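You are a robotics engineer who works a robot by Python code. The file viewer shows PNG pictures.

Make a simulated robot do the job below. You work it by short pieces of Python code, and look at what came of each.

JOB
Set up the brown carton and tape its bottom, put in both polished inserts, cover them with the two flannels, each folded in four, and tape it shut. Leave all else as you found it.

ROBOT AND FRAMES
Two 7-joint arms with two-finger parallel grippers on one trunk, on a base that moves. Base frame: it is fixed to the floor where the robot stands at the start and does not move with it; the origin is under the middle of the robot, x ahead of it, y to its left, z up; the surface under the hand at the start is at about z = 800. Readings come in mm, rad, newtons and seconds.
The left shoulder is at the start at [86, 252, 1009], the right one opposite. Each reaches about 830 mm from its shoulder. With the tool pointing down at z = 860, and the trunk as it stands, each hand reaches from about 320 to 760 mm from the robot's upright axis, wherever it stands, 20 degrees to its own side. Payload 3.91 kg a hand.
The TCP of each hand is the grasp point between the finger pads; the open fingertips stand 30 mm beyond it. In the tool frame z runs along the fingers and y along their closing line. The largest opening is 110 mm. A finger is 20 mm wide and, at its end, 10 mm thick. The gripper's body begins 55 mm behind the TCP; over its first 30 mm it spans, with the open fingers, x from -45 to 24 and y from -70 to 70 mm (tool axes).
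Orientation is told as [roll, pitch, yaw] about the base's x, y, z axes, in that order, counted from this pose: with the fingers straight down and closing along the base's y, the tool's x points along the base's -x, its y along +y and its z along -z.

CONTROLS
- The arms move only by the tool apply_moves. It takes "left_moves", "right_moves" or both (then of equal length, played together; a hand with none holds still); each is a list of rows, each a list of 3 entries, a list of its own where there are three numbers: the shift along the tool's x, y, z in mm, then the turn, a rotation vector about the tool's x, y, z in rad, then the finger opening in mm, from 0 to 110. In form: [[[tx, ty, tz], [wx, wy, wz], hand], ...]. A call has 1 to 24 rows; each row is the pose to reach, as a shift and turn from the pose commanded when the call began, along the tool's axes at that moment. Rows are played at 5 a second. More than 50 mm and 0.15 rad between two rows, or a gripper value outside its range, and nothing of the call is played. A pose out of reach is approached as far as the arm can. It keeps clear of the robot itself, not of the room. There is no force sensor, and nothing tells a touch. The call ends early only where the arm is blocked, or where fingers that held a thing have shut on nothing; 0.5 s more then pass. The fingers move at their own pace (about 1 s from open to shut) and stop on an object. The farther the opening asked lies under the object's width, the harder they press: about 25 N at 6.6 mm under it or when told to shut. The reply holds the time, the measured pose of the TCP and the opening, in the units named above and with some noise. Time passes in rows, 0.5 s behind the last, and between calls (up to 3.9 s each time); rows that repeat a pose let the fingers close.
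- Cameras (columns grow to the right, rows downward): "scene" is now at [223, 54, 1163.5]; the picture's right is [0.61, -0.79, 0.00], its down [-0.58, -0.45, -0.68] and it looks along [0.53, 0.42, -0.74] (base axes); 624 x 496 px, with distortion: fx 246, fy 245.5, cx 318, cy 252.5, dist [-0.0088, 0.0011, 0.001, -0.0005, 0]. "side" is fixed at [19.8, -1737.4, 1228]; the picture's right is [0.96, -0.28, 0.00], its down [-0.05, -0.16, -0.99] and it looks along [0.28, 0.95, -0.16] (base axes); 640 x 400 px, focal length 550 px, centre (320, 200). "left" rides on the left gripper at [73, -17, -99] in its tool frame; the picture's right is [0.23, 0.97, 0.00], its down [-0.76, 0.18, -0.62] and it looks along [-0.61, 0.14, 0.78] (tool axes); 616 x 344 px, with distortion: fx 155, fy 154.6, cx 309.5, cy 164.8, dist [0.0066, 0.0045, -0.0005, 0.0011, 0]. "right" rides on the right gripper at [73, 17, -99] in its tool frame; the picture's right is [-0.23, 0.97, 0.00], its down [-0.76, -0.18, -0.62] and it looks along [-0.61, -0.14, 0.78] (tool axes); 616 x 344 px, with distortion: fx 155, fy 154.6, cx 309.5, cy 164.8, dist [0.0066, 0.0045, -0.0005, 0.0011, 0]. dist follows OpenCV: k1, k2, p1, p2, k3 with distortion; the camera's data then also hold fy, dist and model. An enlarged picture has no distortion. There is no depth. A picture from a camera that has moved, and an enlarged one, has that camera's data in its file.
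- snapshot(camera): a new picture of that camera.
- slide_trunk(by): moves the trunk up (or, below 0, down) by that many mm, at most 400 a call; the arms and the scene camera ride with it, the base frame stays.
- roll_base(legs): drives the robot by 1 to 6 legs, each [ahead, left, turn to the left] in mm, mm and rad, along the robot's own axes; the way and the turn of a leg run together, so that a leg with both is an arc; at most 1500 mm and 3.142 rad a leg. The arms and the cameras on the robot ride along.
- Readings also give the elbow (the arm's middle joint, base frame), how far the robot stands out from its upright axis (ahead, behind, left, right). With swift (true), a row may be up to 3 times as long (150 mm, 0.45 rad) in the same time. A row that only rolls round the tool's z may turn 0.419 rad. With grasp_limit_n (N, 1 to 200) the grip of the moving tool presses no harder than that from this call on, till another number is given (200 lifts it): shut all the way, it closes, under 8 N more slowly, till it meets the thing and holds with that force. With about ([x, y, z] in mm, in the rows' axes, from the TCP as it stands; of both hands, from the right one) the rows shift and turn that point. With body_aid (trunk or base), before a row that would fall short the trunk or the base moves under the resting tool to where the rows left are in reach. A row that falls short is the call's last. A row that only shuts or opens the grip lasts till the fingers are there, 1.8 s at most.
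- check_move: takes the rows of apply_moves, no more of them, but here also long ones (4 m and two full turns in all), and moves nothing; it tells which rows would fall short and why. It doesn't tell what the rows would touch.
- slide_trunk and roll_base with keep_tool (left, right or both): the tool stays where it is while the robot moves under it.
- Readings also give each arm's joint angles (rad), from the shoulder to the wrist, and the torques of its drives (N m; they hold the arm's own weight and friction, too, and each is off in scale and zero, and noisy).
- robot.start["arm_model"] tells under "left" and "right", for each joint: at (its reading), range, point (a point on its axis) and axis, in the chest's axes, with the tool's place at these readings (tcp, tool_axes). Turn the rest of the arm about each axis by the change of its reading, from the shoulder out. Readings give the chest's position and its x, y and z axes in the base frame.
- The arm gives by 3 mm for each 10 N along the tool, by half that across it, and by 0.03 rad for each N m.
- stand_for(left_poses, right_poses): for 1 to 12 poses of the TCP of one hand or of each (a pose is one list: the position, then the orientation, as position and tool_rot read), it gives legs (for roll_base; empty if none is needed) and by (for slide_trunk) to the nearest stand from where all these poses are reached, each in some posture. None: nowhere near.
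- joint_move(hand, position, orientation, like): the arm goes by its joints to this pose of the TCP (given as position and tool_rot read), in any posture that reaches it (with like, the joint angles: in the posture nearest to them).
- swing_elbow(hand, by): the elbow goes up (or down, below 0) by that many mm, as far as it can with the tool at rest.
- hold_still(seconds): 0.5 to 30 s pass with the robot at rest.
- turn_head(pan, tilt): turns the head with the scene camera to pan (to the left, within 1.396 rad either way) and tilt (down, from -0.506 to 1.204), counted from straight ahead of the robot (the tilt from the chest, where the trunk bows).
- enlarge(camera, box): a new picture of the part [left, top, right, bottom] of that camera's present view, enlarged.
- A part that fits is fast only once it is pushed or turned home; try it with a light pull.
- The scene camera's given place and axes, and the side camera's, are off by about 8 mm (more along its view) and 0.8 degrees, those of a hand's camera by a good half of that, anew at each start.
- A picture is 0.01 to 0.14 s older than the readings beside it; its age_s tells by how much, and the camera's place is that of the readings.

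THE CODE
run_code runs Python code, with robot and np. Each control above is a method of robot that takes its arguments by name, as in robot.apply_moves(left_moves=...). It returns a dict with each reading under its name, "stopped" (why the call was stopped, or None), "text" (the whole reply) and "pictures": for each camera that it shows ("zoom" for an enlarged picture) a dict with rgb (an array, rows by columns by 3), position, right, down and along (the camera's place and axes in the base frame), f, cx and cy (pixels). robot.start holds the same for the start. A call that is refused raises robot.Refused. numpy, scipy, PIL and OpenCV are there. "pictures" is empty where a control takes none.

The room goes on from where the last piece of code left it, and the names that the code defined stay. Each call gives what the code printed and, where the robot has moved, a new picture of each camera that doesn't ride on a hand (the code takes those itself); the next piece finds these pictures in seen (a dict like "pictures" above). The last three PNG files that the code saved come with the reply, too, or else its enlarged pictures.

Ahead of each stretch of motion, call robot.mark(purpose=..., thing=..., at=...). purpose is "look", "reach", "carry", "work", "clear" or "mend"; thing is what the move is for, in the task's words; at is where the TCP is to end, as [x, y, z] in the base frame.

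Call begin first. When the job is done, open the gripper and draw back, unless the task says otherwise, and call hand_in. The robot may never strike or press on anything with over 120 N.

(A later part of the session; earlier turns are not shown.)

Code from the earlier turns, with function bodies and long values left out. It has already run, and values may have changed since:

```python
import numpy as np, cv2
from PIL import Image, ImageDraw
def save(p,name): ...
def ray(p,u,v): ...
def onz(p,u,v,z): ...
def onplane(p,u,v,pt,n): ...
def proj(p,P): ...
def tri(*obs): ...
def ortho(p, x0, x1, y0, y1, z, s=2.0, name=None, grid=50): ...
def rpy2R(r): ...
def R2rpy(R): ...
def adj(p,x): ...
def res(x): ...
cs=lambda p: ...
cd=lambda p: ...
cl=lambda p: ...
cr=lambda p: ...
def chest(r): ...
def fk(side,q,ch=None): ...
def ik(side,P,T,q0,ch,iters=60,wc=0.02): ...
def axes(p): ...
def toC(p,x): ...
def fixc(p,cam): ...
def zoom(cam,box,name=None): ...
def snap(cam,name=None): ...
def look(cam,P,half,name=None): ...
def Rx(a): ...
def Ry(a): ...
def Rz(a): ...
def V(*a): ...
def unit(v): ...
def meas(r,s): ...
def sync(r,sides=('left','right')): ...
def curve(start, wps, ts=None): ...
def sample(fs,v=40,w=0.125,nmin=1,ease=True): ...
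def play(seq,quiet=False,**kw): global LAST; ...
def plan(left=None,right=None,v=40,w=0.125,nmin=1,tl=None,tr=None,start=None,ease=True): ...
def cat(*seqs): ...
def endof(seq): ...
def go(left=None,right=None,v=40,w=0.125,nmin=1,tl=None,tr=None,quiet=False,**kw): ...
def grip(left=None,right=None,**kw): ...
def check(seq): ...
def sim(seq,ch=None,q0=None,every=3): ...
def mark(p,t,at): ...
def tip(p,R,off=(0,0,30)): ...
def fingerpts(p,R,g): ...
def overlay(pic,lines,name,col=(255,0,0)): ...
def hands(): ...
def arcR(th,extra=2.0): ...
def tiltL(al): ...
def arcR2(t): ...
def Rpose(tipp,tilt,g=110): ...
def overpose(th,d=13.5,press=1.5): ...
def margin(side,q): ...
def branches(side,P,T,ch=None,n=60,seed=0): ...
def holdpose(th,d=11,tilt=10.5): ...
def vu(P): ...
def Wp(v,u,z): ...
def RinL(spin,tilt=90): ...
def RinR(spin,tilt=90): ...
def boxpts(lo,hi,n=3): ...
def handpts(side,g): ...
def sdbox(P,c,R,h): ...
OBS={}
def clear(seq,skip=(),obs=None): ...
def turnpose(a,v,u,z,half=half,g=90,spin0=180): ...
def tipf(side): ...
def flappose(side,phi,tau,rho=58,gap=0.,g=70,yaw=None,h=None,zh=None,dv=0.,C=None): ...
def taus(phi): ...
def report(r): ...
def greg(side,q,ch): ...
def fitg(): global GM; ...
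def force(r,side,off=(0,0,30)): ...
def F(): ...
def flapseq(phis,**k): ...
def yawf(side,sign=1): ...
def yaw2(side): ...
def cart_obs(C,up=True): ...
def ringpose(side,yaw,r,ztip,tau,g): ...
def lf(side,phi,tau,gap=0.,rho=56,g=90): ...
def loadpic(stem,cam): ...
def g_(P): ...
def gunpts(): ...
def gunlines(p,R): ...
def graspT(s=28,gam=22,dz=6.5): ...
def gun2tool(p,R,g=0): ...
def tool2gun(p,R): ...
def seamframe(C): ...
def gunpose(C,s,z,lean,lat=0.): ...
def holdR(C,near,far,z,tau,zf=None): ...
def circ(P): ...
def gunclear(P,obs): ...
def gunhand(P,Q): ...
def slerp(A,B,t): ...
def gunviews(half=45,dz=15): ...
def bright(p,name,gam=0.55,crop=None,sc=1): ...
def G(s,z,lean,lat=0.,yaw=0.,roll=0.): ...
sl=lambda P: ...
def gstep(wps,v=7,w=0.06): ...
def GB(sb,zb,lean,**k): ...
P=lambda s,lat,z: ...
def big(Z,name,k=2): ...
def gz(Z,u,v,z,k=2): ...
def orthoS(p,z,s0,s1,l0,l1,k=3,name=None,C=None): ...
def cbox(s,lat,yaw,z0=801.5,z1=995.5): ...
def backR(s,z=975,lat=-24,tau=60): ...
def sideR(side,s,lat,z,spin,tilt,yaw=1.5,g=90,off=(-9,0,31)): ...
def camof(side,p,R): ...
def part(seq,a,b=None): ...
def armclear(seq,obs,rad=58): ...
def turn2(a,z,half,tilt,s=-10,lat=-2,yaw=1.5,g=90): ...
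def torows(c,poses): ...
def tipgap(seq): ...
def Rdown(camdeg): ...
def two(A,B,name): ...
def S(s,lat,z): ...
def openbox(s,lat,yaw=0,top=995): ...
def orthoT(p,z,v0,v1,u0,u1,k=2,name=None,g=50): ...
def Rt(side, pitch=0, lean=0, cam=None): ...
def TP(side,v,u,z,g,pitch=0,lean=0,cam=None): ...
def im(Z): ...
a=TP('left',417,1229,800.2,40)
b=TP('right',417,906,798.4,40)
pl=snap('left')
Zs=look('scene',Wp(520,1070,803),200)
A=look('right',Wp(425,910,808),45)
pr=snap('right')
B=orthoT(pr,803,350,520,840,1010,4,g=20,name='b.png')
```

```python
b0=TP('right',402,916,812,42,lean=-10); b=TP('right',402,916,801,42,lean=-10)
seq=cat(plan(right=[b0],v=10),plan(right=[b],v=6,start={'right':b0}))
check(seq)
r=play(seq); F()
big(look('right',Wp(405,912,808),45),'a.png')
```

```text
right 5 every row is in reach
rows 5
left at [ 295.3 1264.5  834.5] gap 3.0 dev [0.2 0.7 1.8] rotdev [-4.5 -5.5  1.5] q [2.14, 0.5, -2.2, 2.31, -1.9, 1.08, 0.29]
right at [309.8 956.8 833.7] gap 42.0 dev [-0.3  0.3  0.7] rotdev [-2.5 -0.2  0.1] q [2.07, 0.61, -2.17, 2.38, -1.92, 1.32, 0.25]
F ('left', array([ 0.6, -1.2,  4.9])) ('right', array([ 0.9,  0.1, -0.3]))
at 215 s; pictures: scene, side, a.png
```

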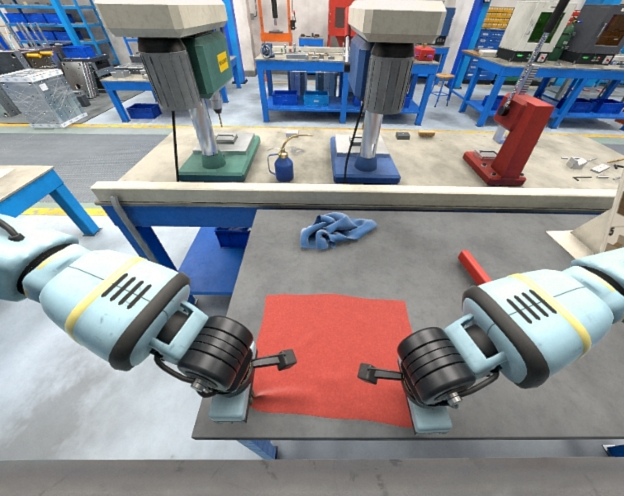

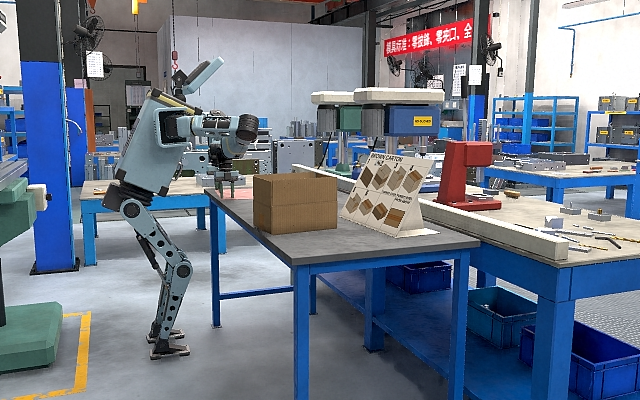

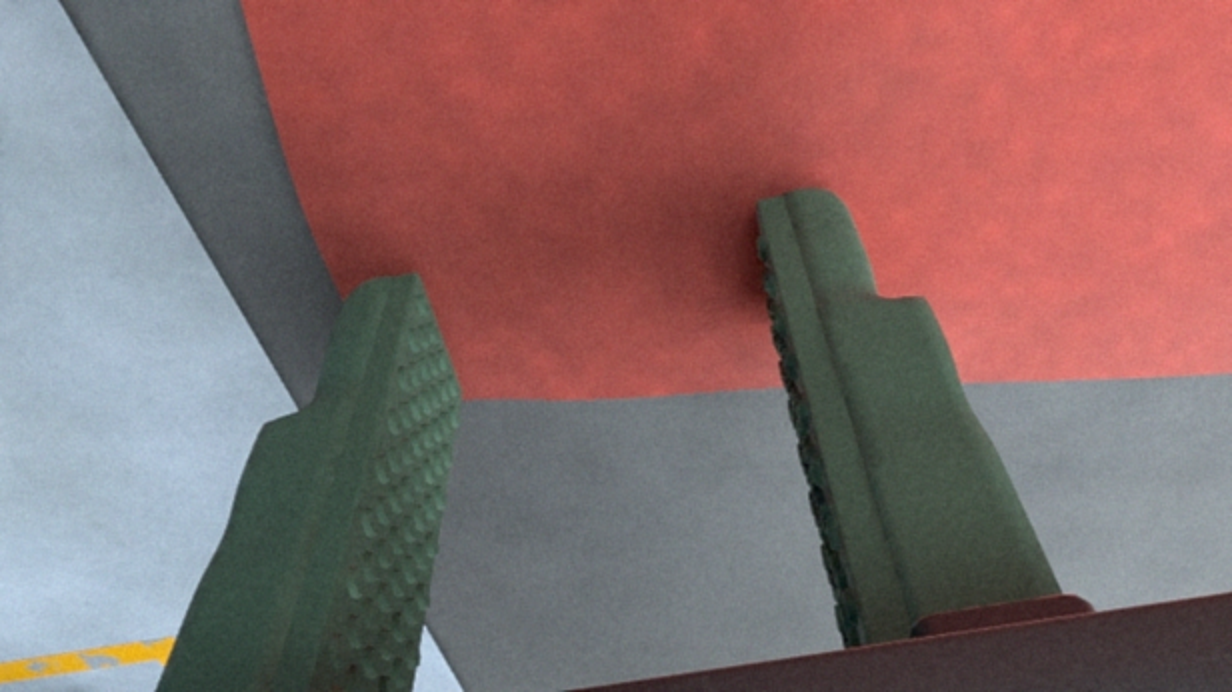

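```python
b=TP('right',402,916,799.8,42,lean=-10)
r=play({'right':[b,[b[0],b[1],0]]},grasp_limit_n=7); F()
big(look('right',Wp(405,912,808),45),'a.png')
```

```text
rows 2
left at [ 295.3 1264.6  834.6] gap 3.0 dev [0.2 0.8 1.9] rotdev [-4.5 -5.5  1.5] q [2.14, 0.5, -2.2, 2.32, -1.9, 1.08, 0.29]
right at [309.5 957.  833.5] gap 2.8 dev [-0.6  0.5  1.7] rotdev [-2.3 -2.2  0.4] q [2.07, 0.61, -2.17, 2.38, -1.92, 1.32, 0.26]
F ('left', array([ 0. , -0.9,  4.6])) ('right', array([ 1.2, -0.5,  0.5]))
at 218 s; pictures: scene, side, a.png
```

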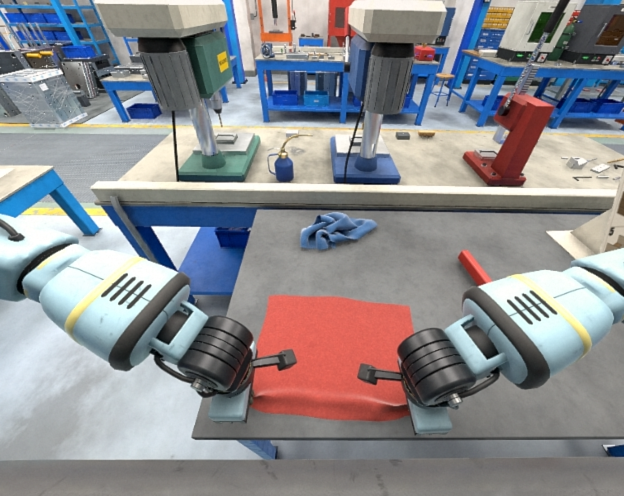

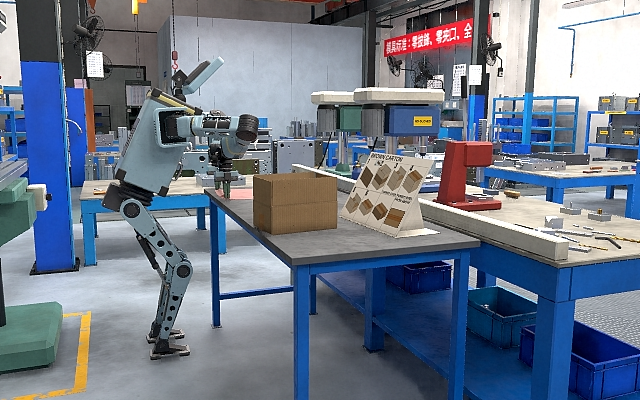

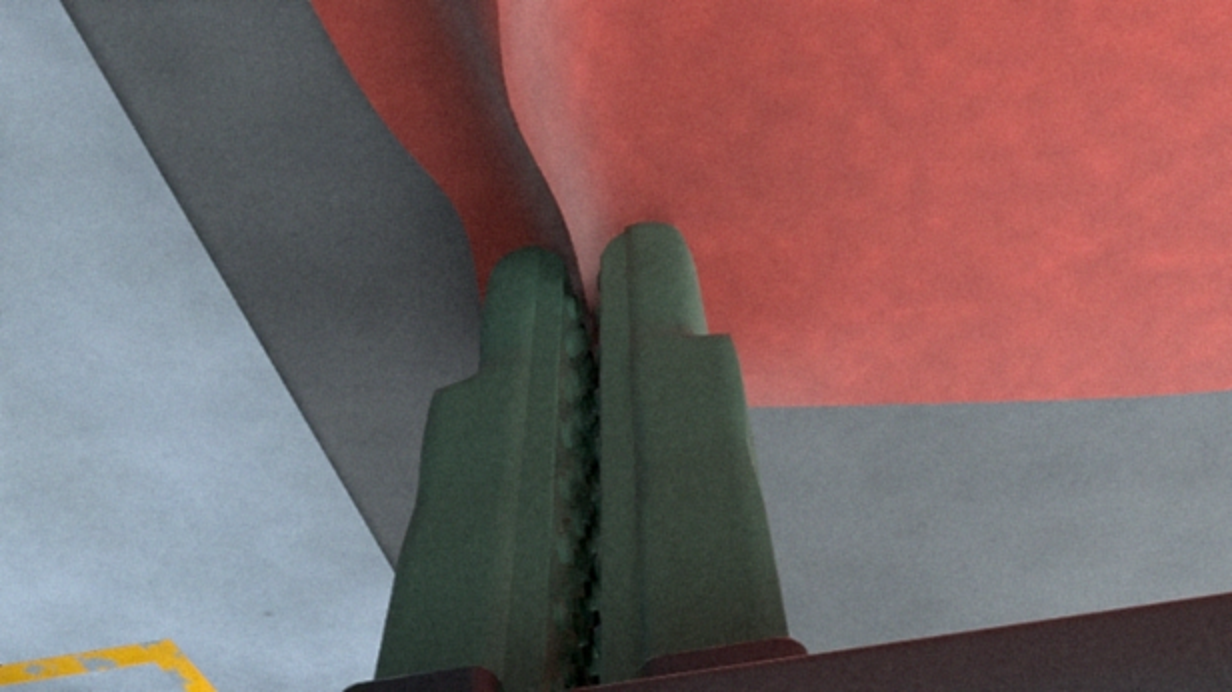

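```python
Zs=look('scene',Wp(520,1070,803),200); orthoT(Zs,803,330,740,820,1300,2,'b.png')
```

```text
at 218 s; pictures: b.png
```

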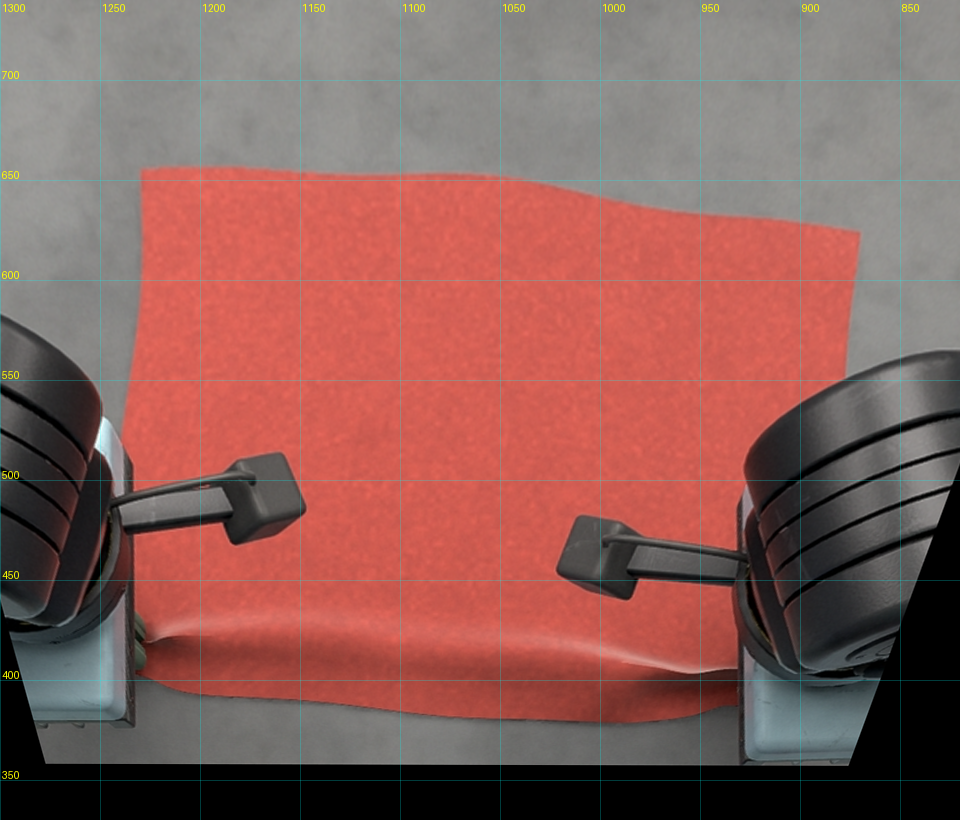

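```python
def arc(side,a,b,H,zend,pitch,lean0=0,yaw=0,ts=(0.03,0.22,0.5,0.78,1.0),hs=(0.2,0.7,1,0.72,0),ps=(0,0.1,0.4,0.75,1)):
    out=[]
    for t,h,p_ in zip(ts,hs,ps):
        x=np.array(a)+(np.array(b)-a)*t; z=(802 if t<0.6 else zend); z=z+(H-z)*h
        out.append(TP(side,x[0],x[1],z,0,pitch*p_,lean0*(1-min(1,t*2)),cam=(-90 if side=='left' else 90)+yaw*t))
    return out
LW=arc('left',(417,1232),(611,1209),892,822,-35,yaw=-5); RW=arc('right',(402,913),(579,888),888,822,-35,lean0=-10,yaw=-5)
seq=plan(left=LW,right=RW,v=22,w=0.1); check(seq)
mark('work','pink flannel: first fold',LW[-1][0])
r=play(seq)
Zs=look('scene',Wp(560,1050,803),200); orthoT(Zs,805,400,740,820,1300,2,'b.png')
big(snap('left'),'a.png'); big(snap('right'),'c.png')
```

```text
left 14 every row is in reach
right 14 every row is in reach
rows 14
left at [ 508.6 1265.   849.2] gap 2.8 dev [-0.1  0.3  0.6] rotdev [ 3.2 -5.   4.3] q [1.9, 0.11, -1.97, 0.8, -0.99, 1.7, -1.03]
right at [507.6 942.5 849.2] gap 2.8 dev [-0.5  0.4  0.6] rotdev [ 3.1 -3.  -1.2] q [1.96, 0.46, -2.0, 1.18, -1.05, 1.63, -0.86]
at 222 s; pictures: scene, side, b.png, a.png, c.png
```

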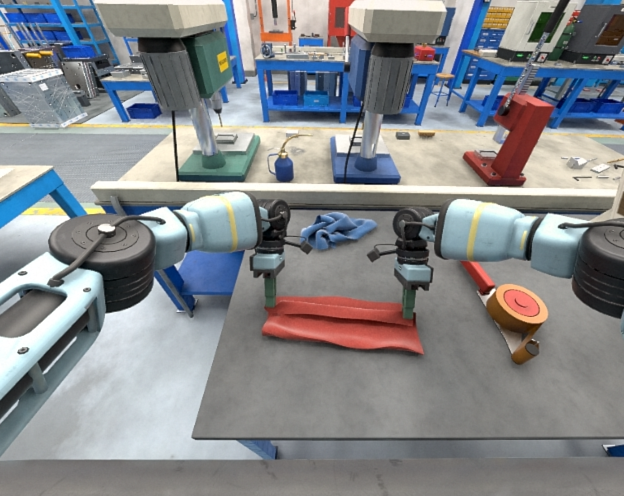

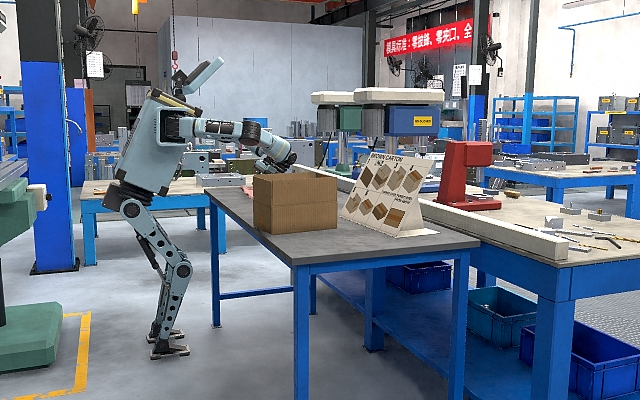

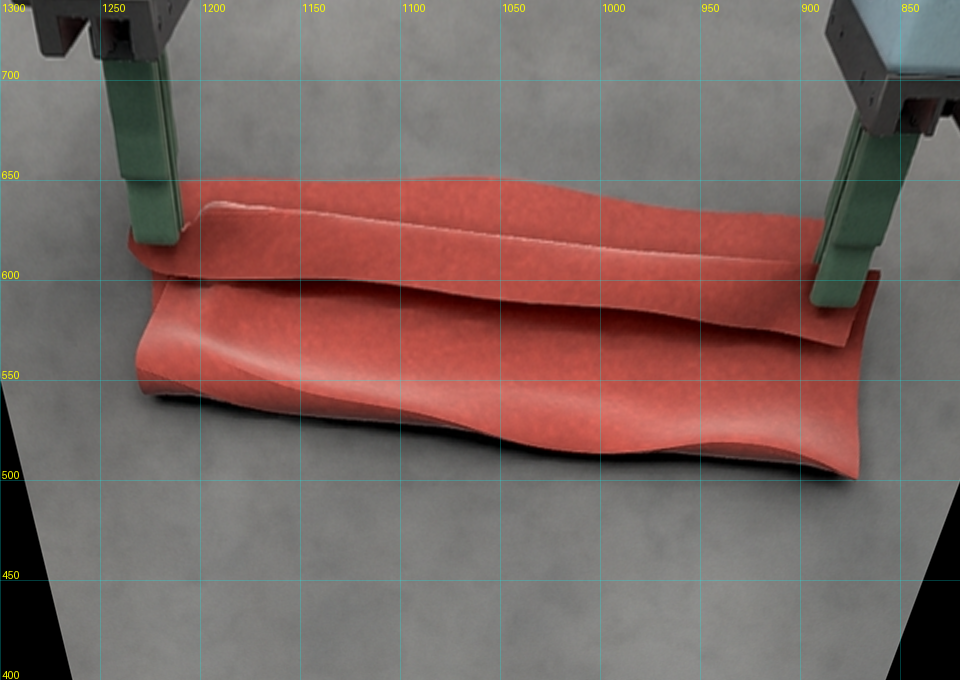

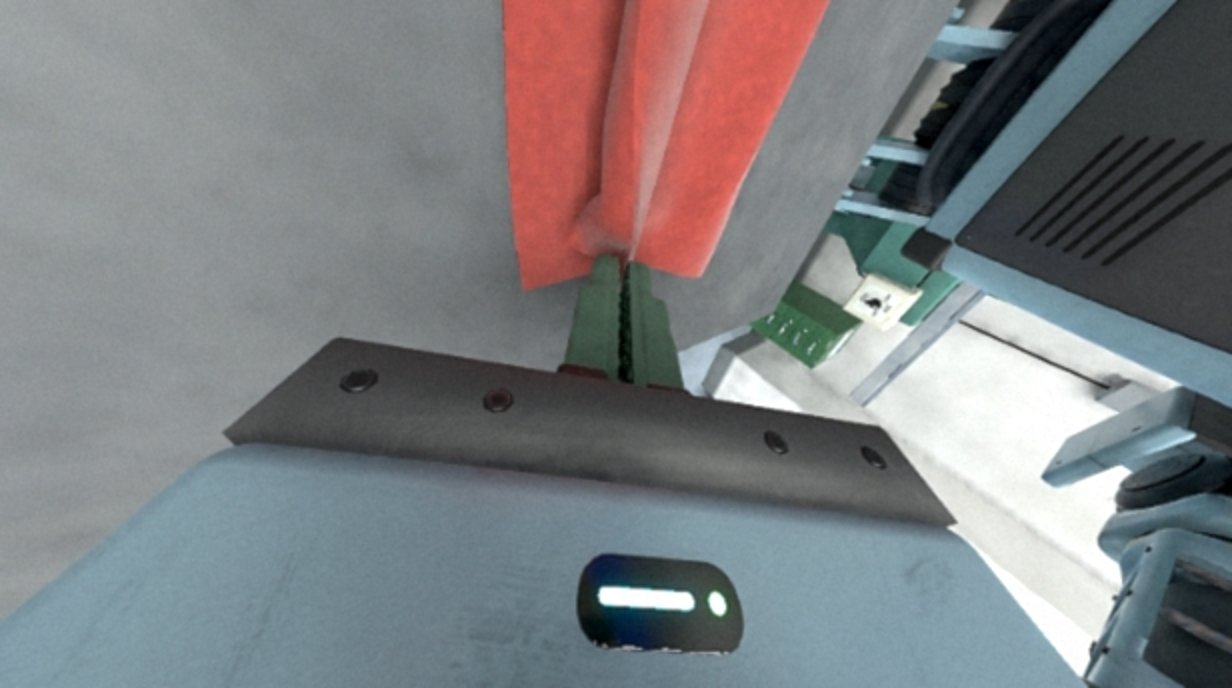

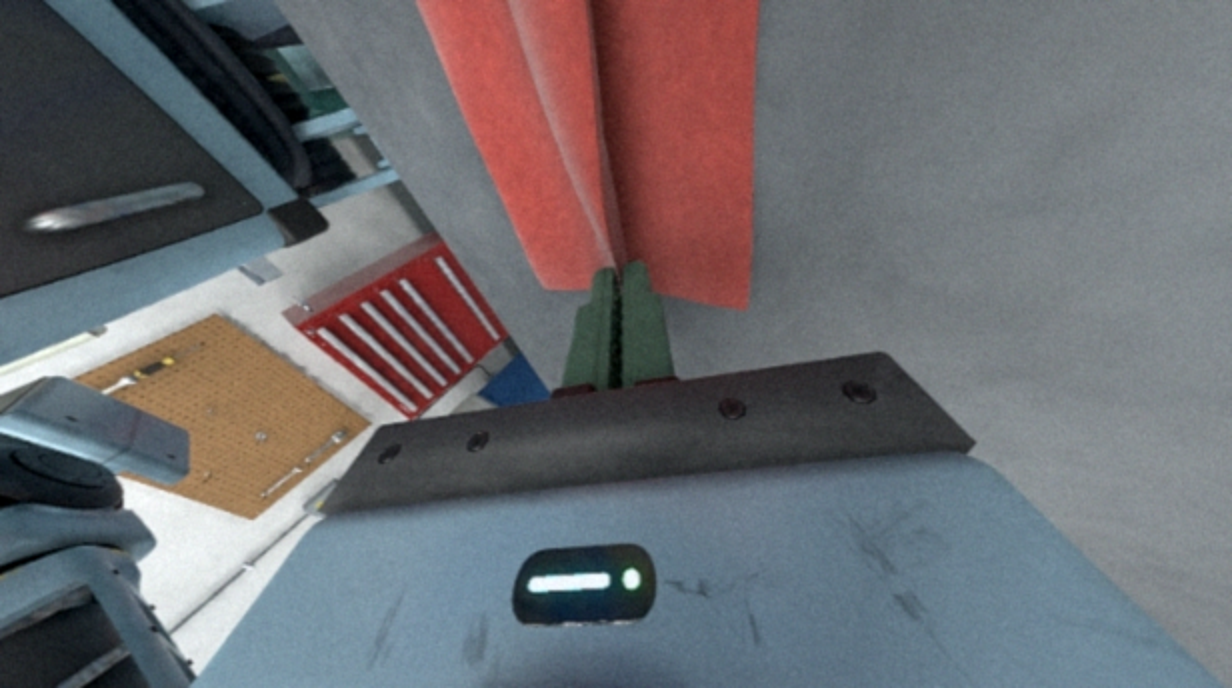

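```python
big(look('scene',Wp(590,1200,815),60),'a.png'); big(look('scene',Wp(560,895,815),60),'b.png')
A=look('left',Wp(600,1195,815),70); B=look('right',Wp(570,900,815),70); two(im(A),im(B),'c.png')
```

```text
at 222 s; pictures: a.png, b.png, c.png
```

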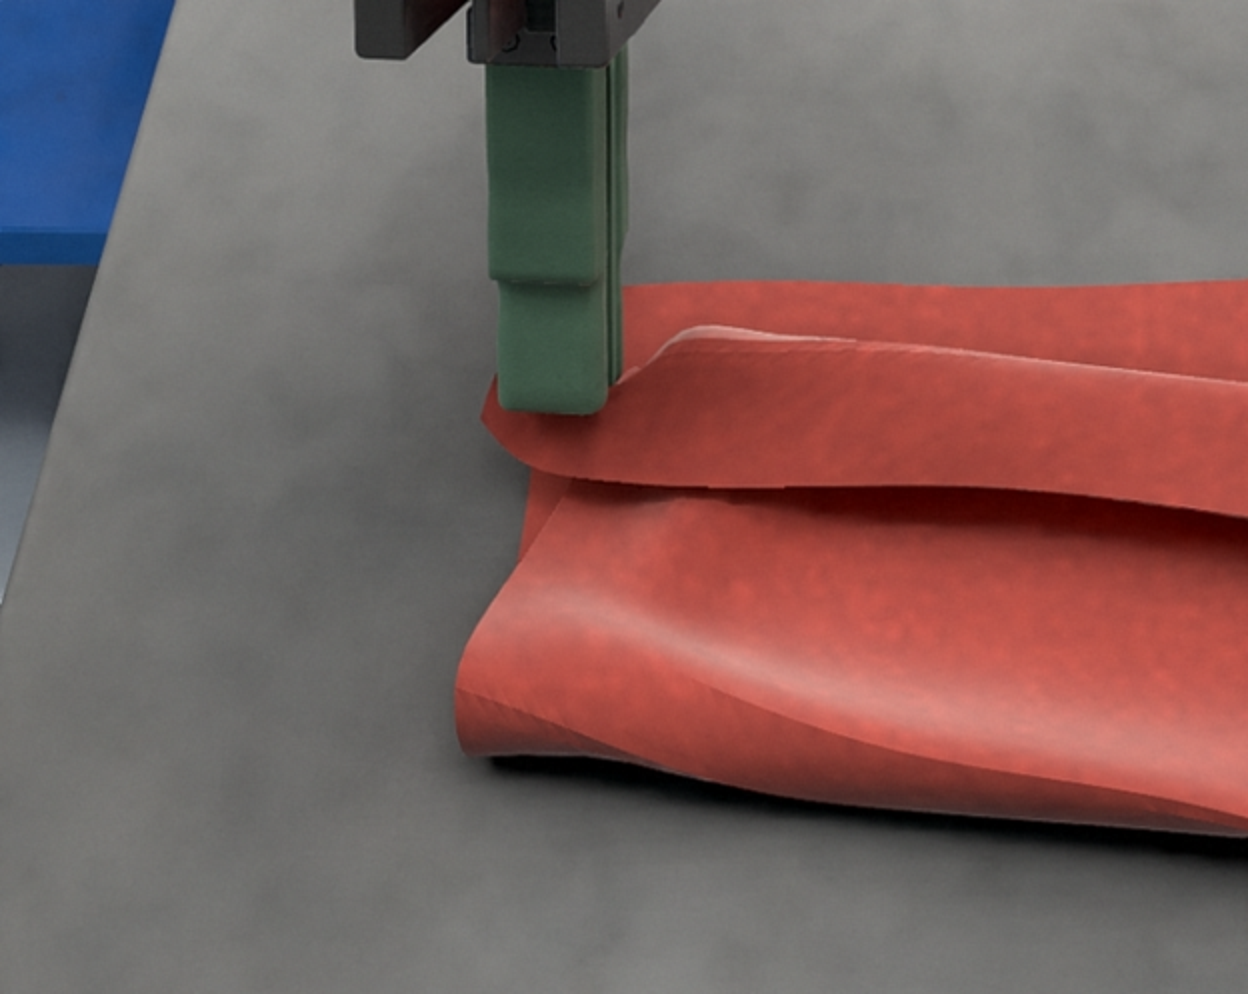

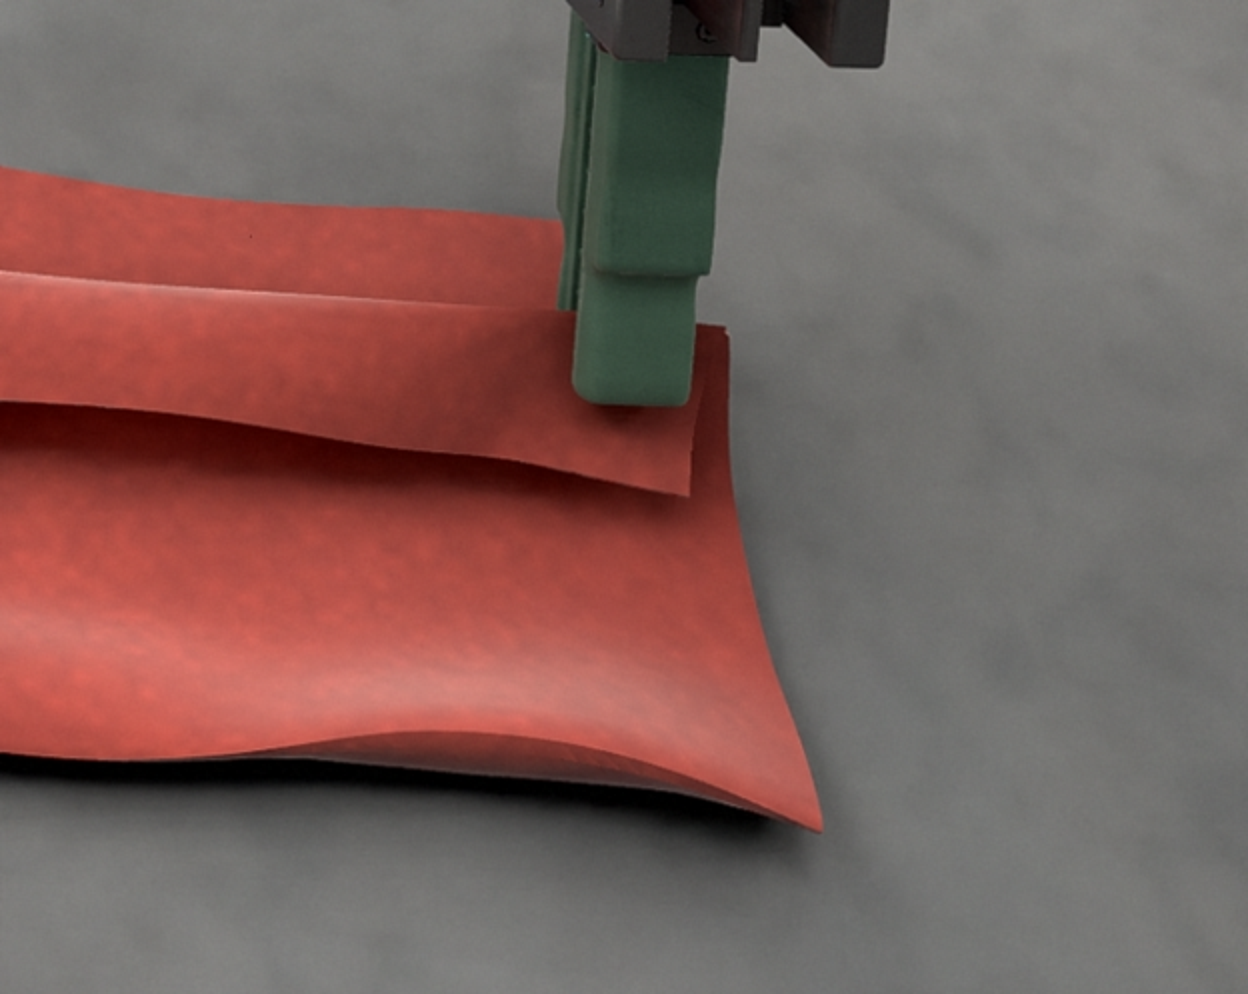

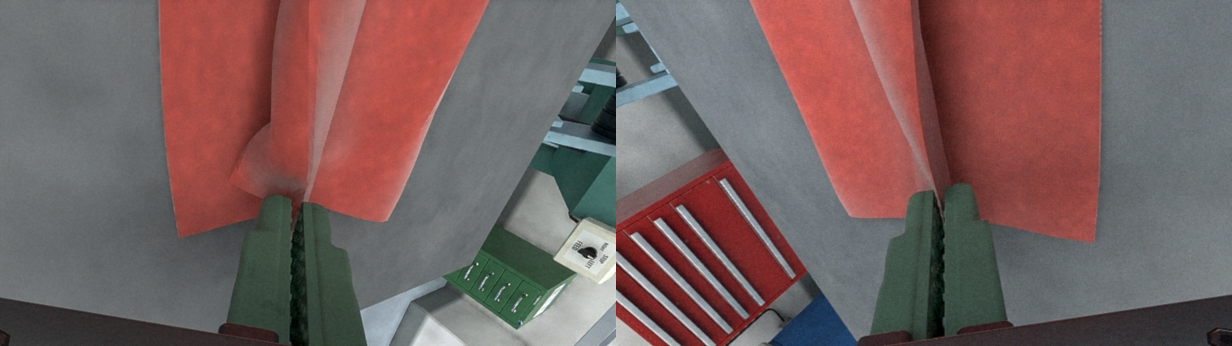

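```python
def TF(side,v,u,z,pitch,g=0,yaw=-5): return TP(side,v,u,z,g,pitch,0,cam=(-90 if side=='left' else 90)+yaw)
LW=[TF('left',590,1211,858,-35),TF('left',540,1215,885,-35)]; RW=[TF('right',562,890,850,-35),TF('right',518,894,878,-35)]
mark('mend','pink flannel: even out the first fold',LW[-1][0])
r=go(left=LW,right=RW,v=20)
big(look('scene',Wp(540,1055,830),170),'a.png')
A=look('left',Wp(550,1195,830),100); B=look('right',Wp(530,900,830),100); two(im(A),im(B),'c.png')
big(look('side',Wp(540,1055,840),100),'b.png')
```

```text
rows 6
left at [ 437.4 1265.3  911.9] gap 2.8 dev [-0.   1.6  0.3] rotdev [ 1. -0.  5.] q [2.08, 0.35, -1.96, 1.38, -0.93, 1.59, -0.74]
right at [447.  942.3 904.8] gap 2.8 dev [0.2 0.2 0.2] rotdev [ 3.   0.  -2.4] q [2.1, 0.62, -1.99, 1.57, -1.01, 1.6, -0.64]
at 224 s; pictures: scene, side, a.png, c.png, b.png
```

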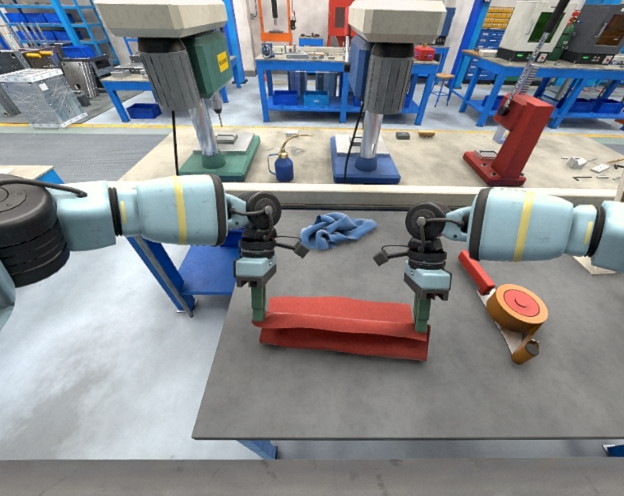

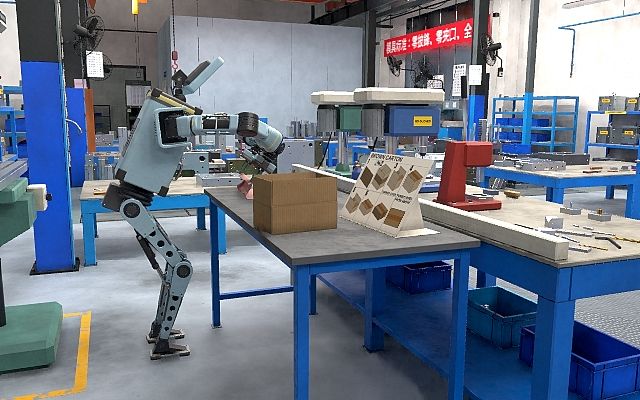

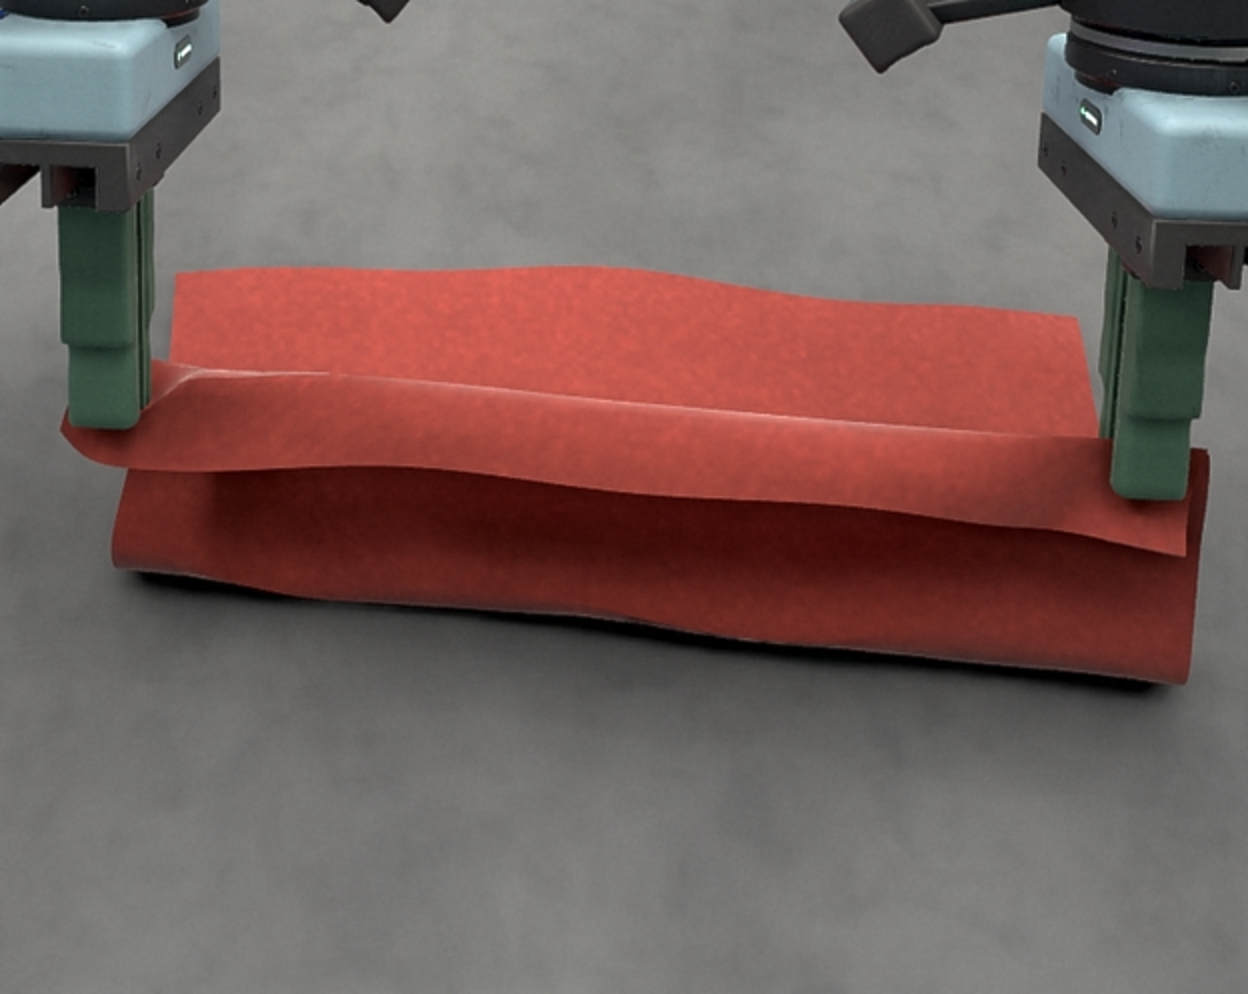

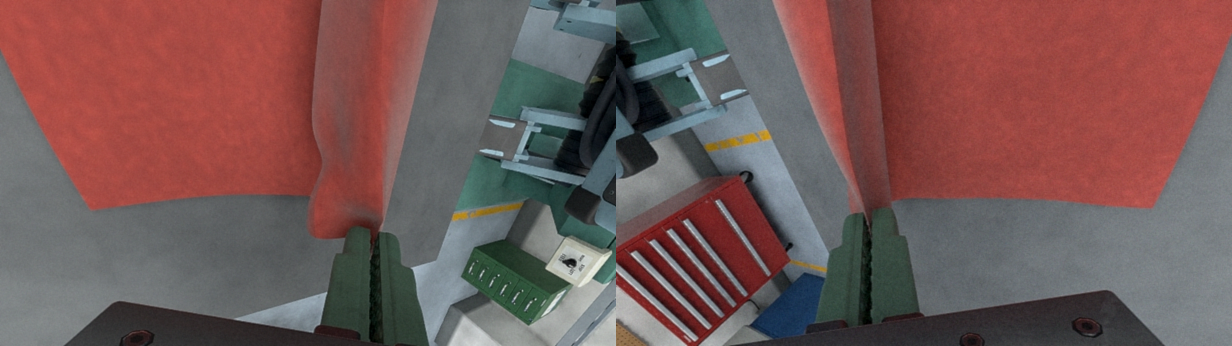

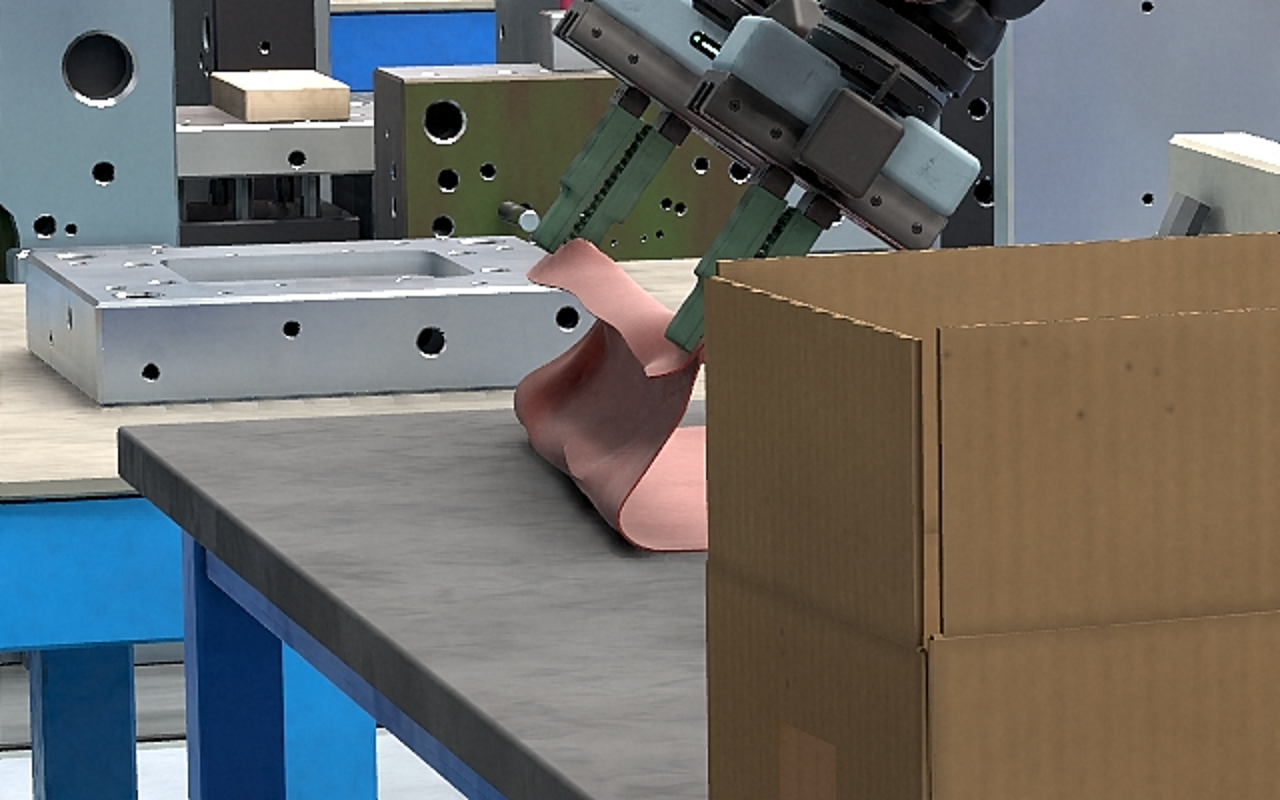

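```python
LW=[TF('left',568,1213,862,-40),TF('left',588,1210,824,-42)]; RW=[TF('right',550,891,858,-40),TF('right',572,888,824,-42)]
mark('work','pink flannel: first fold',LW[-1][0])
seq=plan(left=LW,right=RW,v=18)
s2={'left':[TF('left',588,1210,824,-42,20),TF('left',606,1209,826,-38,22),TF('left',630,1207,836,-32,24),TF('left',642,1206,866,-25,30)],
    'right':[TF('right',572,888,824,-42,20),TF('right',590,887,826,-38,22),TF('right',614,885,836,-32,24),TF('right',626,884,866,-25,30)]}
full=cat(seq,s2); check(full); clear(full,obs={'table':OBS['table']})
r=play(full)
Zs=look('scene',Wp(560,1050,803),200); orthoT(Zs,805,400,740,820,1300,2,'b.png'); big(Zs,'a.png')
```

```text
left 10 every row is in reach
right 10 every row is in reach
left {'table/f': (10, 6)}
right {'table/f': (10, 6)}
hand-hand 97 0
rows 10
left at [ 534.8 1265.4  894.8] gap 30.0 dev [-0.1  1.2 -0.7] rotdev [-1.2  0.1  2.6] q [2.03, 0.16, -1.96, 0.93, -1.03, 1.61, -0.97]
right at [551.3 942.4 896.2] gap 29.5 dev [0.9 0.2 0.7] rotdev [-1.2  3.1  2.1] q [2.08, 0.46, -1.99, 1.17, -1.09, 1.59, -0.87]
at 227 s; pictures: scene, side, b.png, a.png
```

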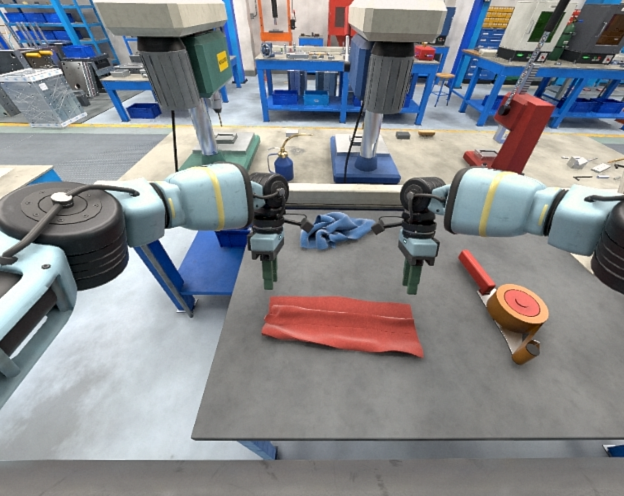

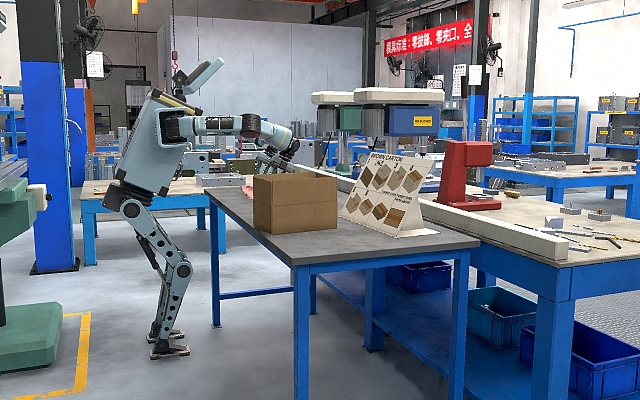

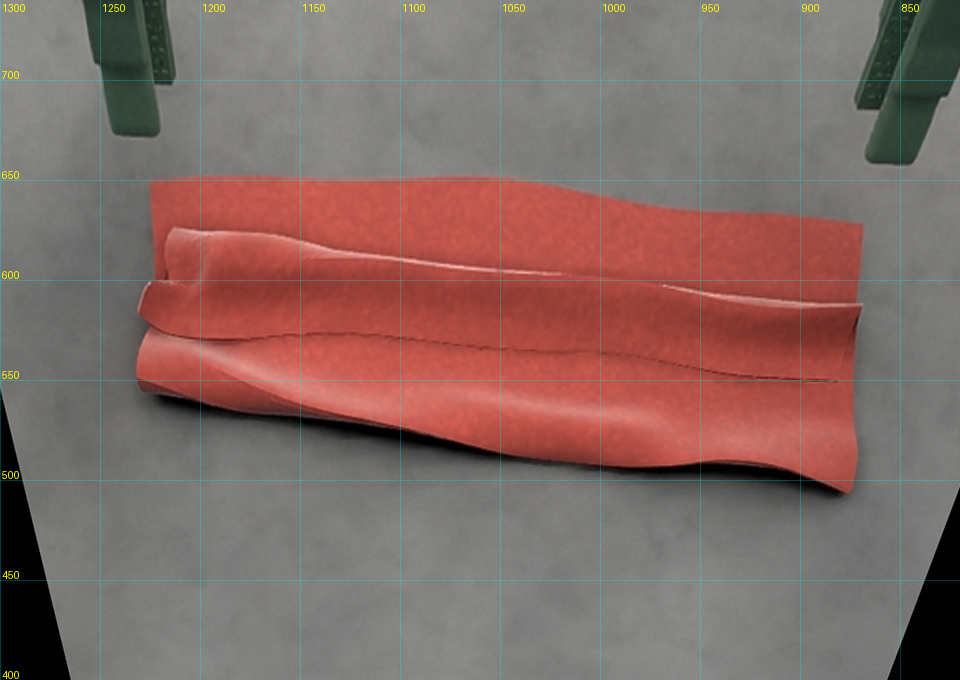

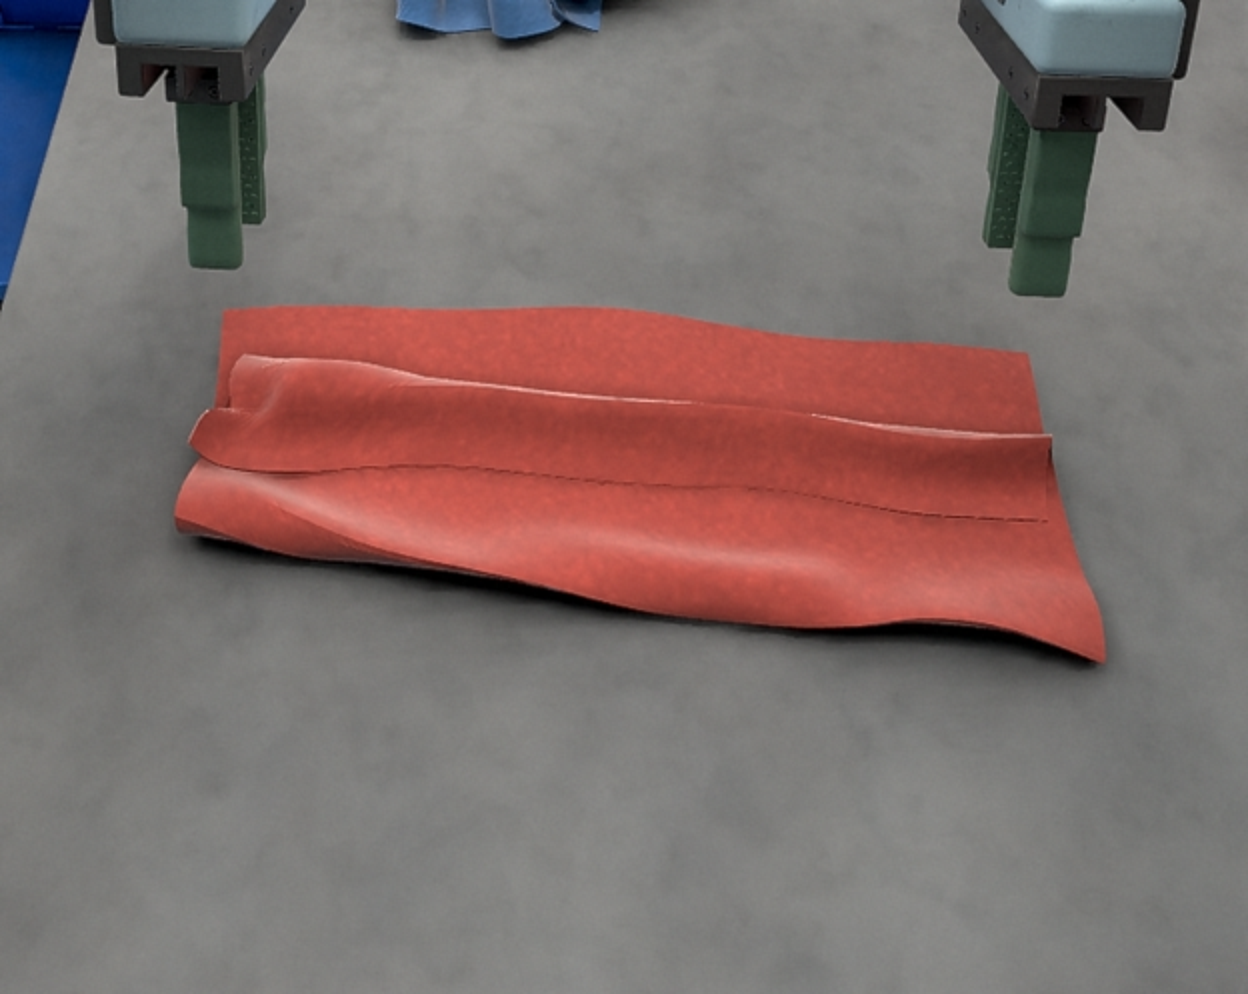

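```python
ZA=look('left',Wp(595,1205,812),55); big(ZA,'a.png')
ZB=look('scene',Wp(590,1200,812),45); big(ZB,'b.png')
ZC=look('right',Wp(565,890,812),55); ZD=look('side',Wp(560,1055,815),60)
I=Image.new('RGB',(1280,1500)); I.paste(im(ZC).resize((1232,692),Image.BICUBIC),(0,0)); I.paste(im(ZD).resize((1280,800),Image.BICUBIC),(0,700)); I.save('c.png')
print(vu(ZA['position']),vu(ZB['position']),vu(ZC['position']))
```

```text
[ 708.5 1138.5  978.9] [ 287.3 1108.7 1339.3] [703.2 955.4 974.5]
at 227 s; pictures: a.png, b.png, c.png
```

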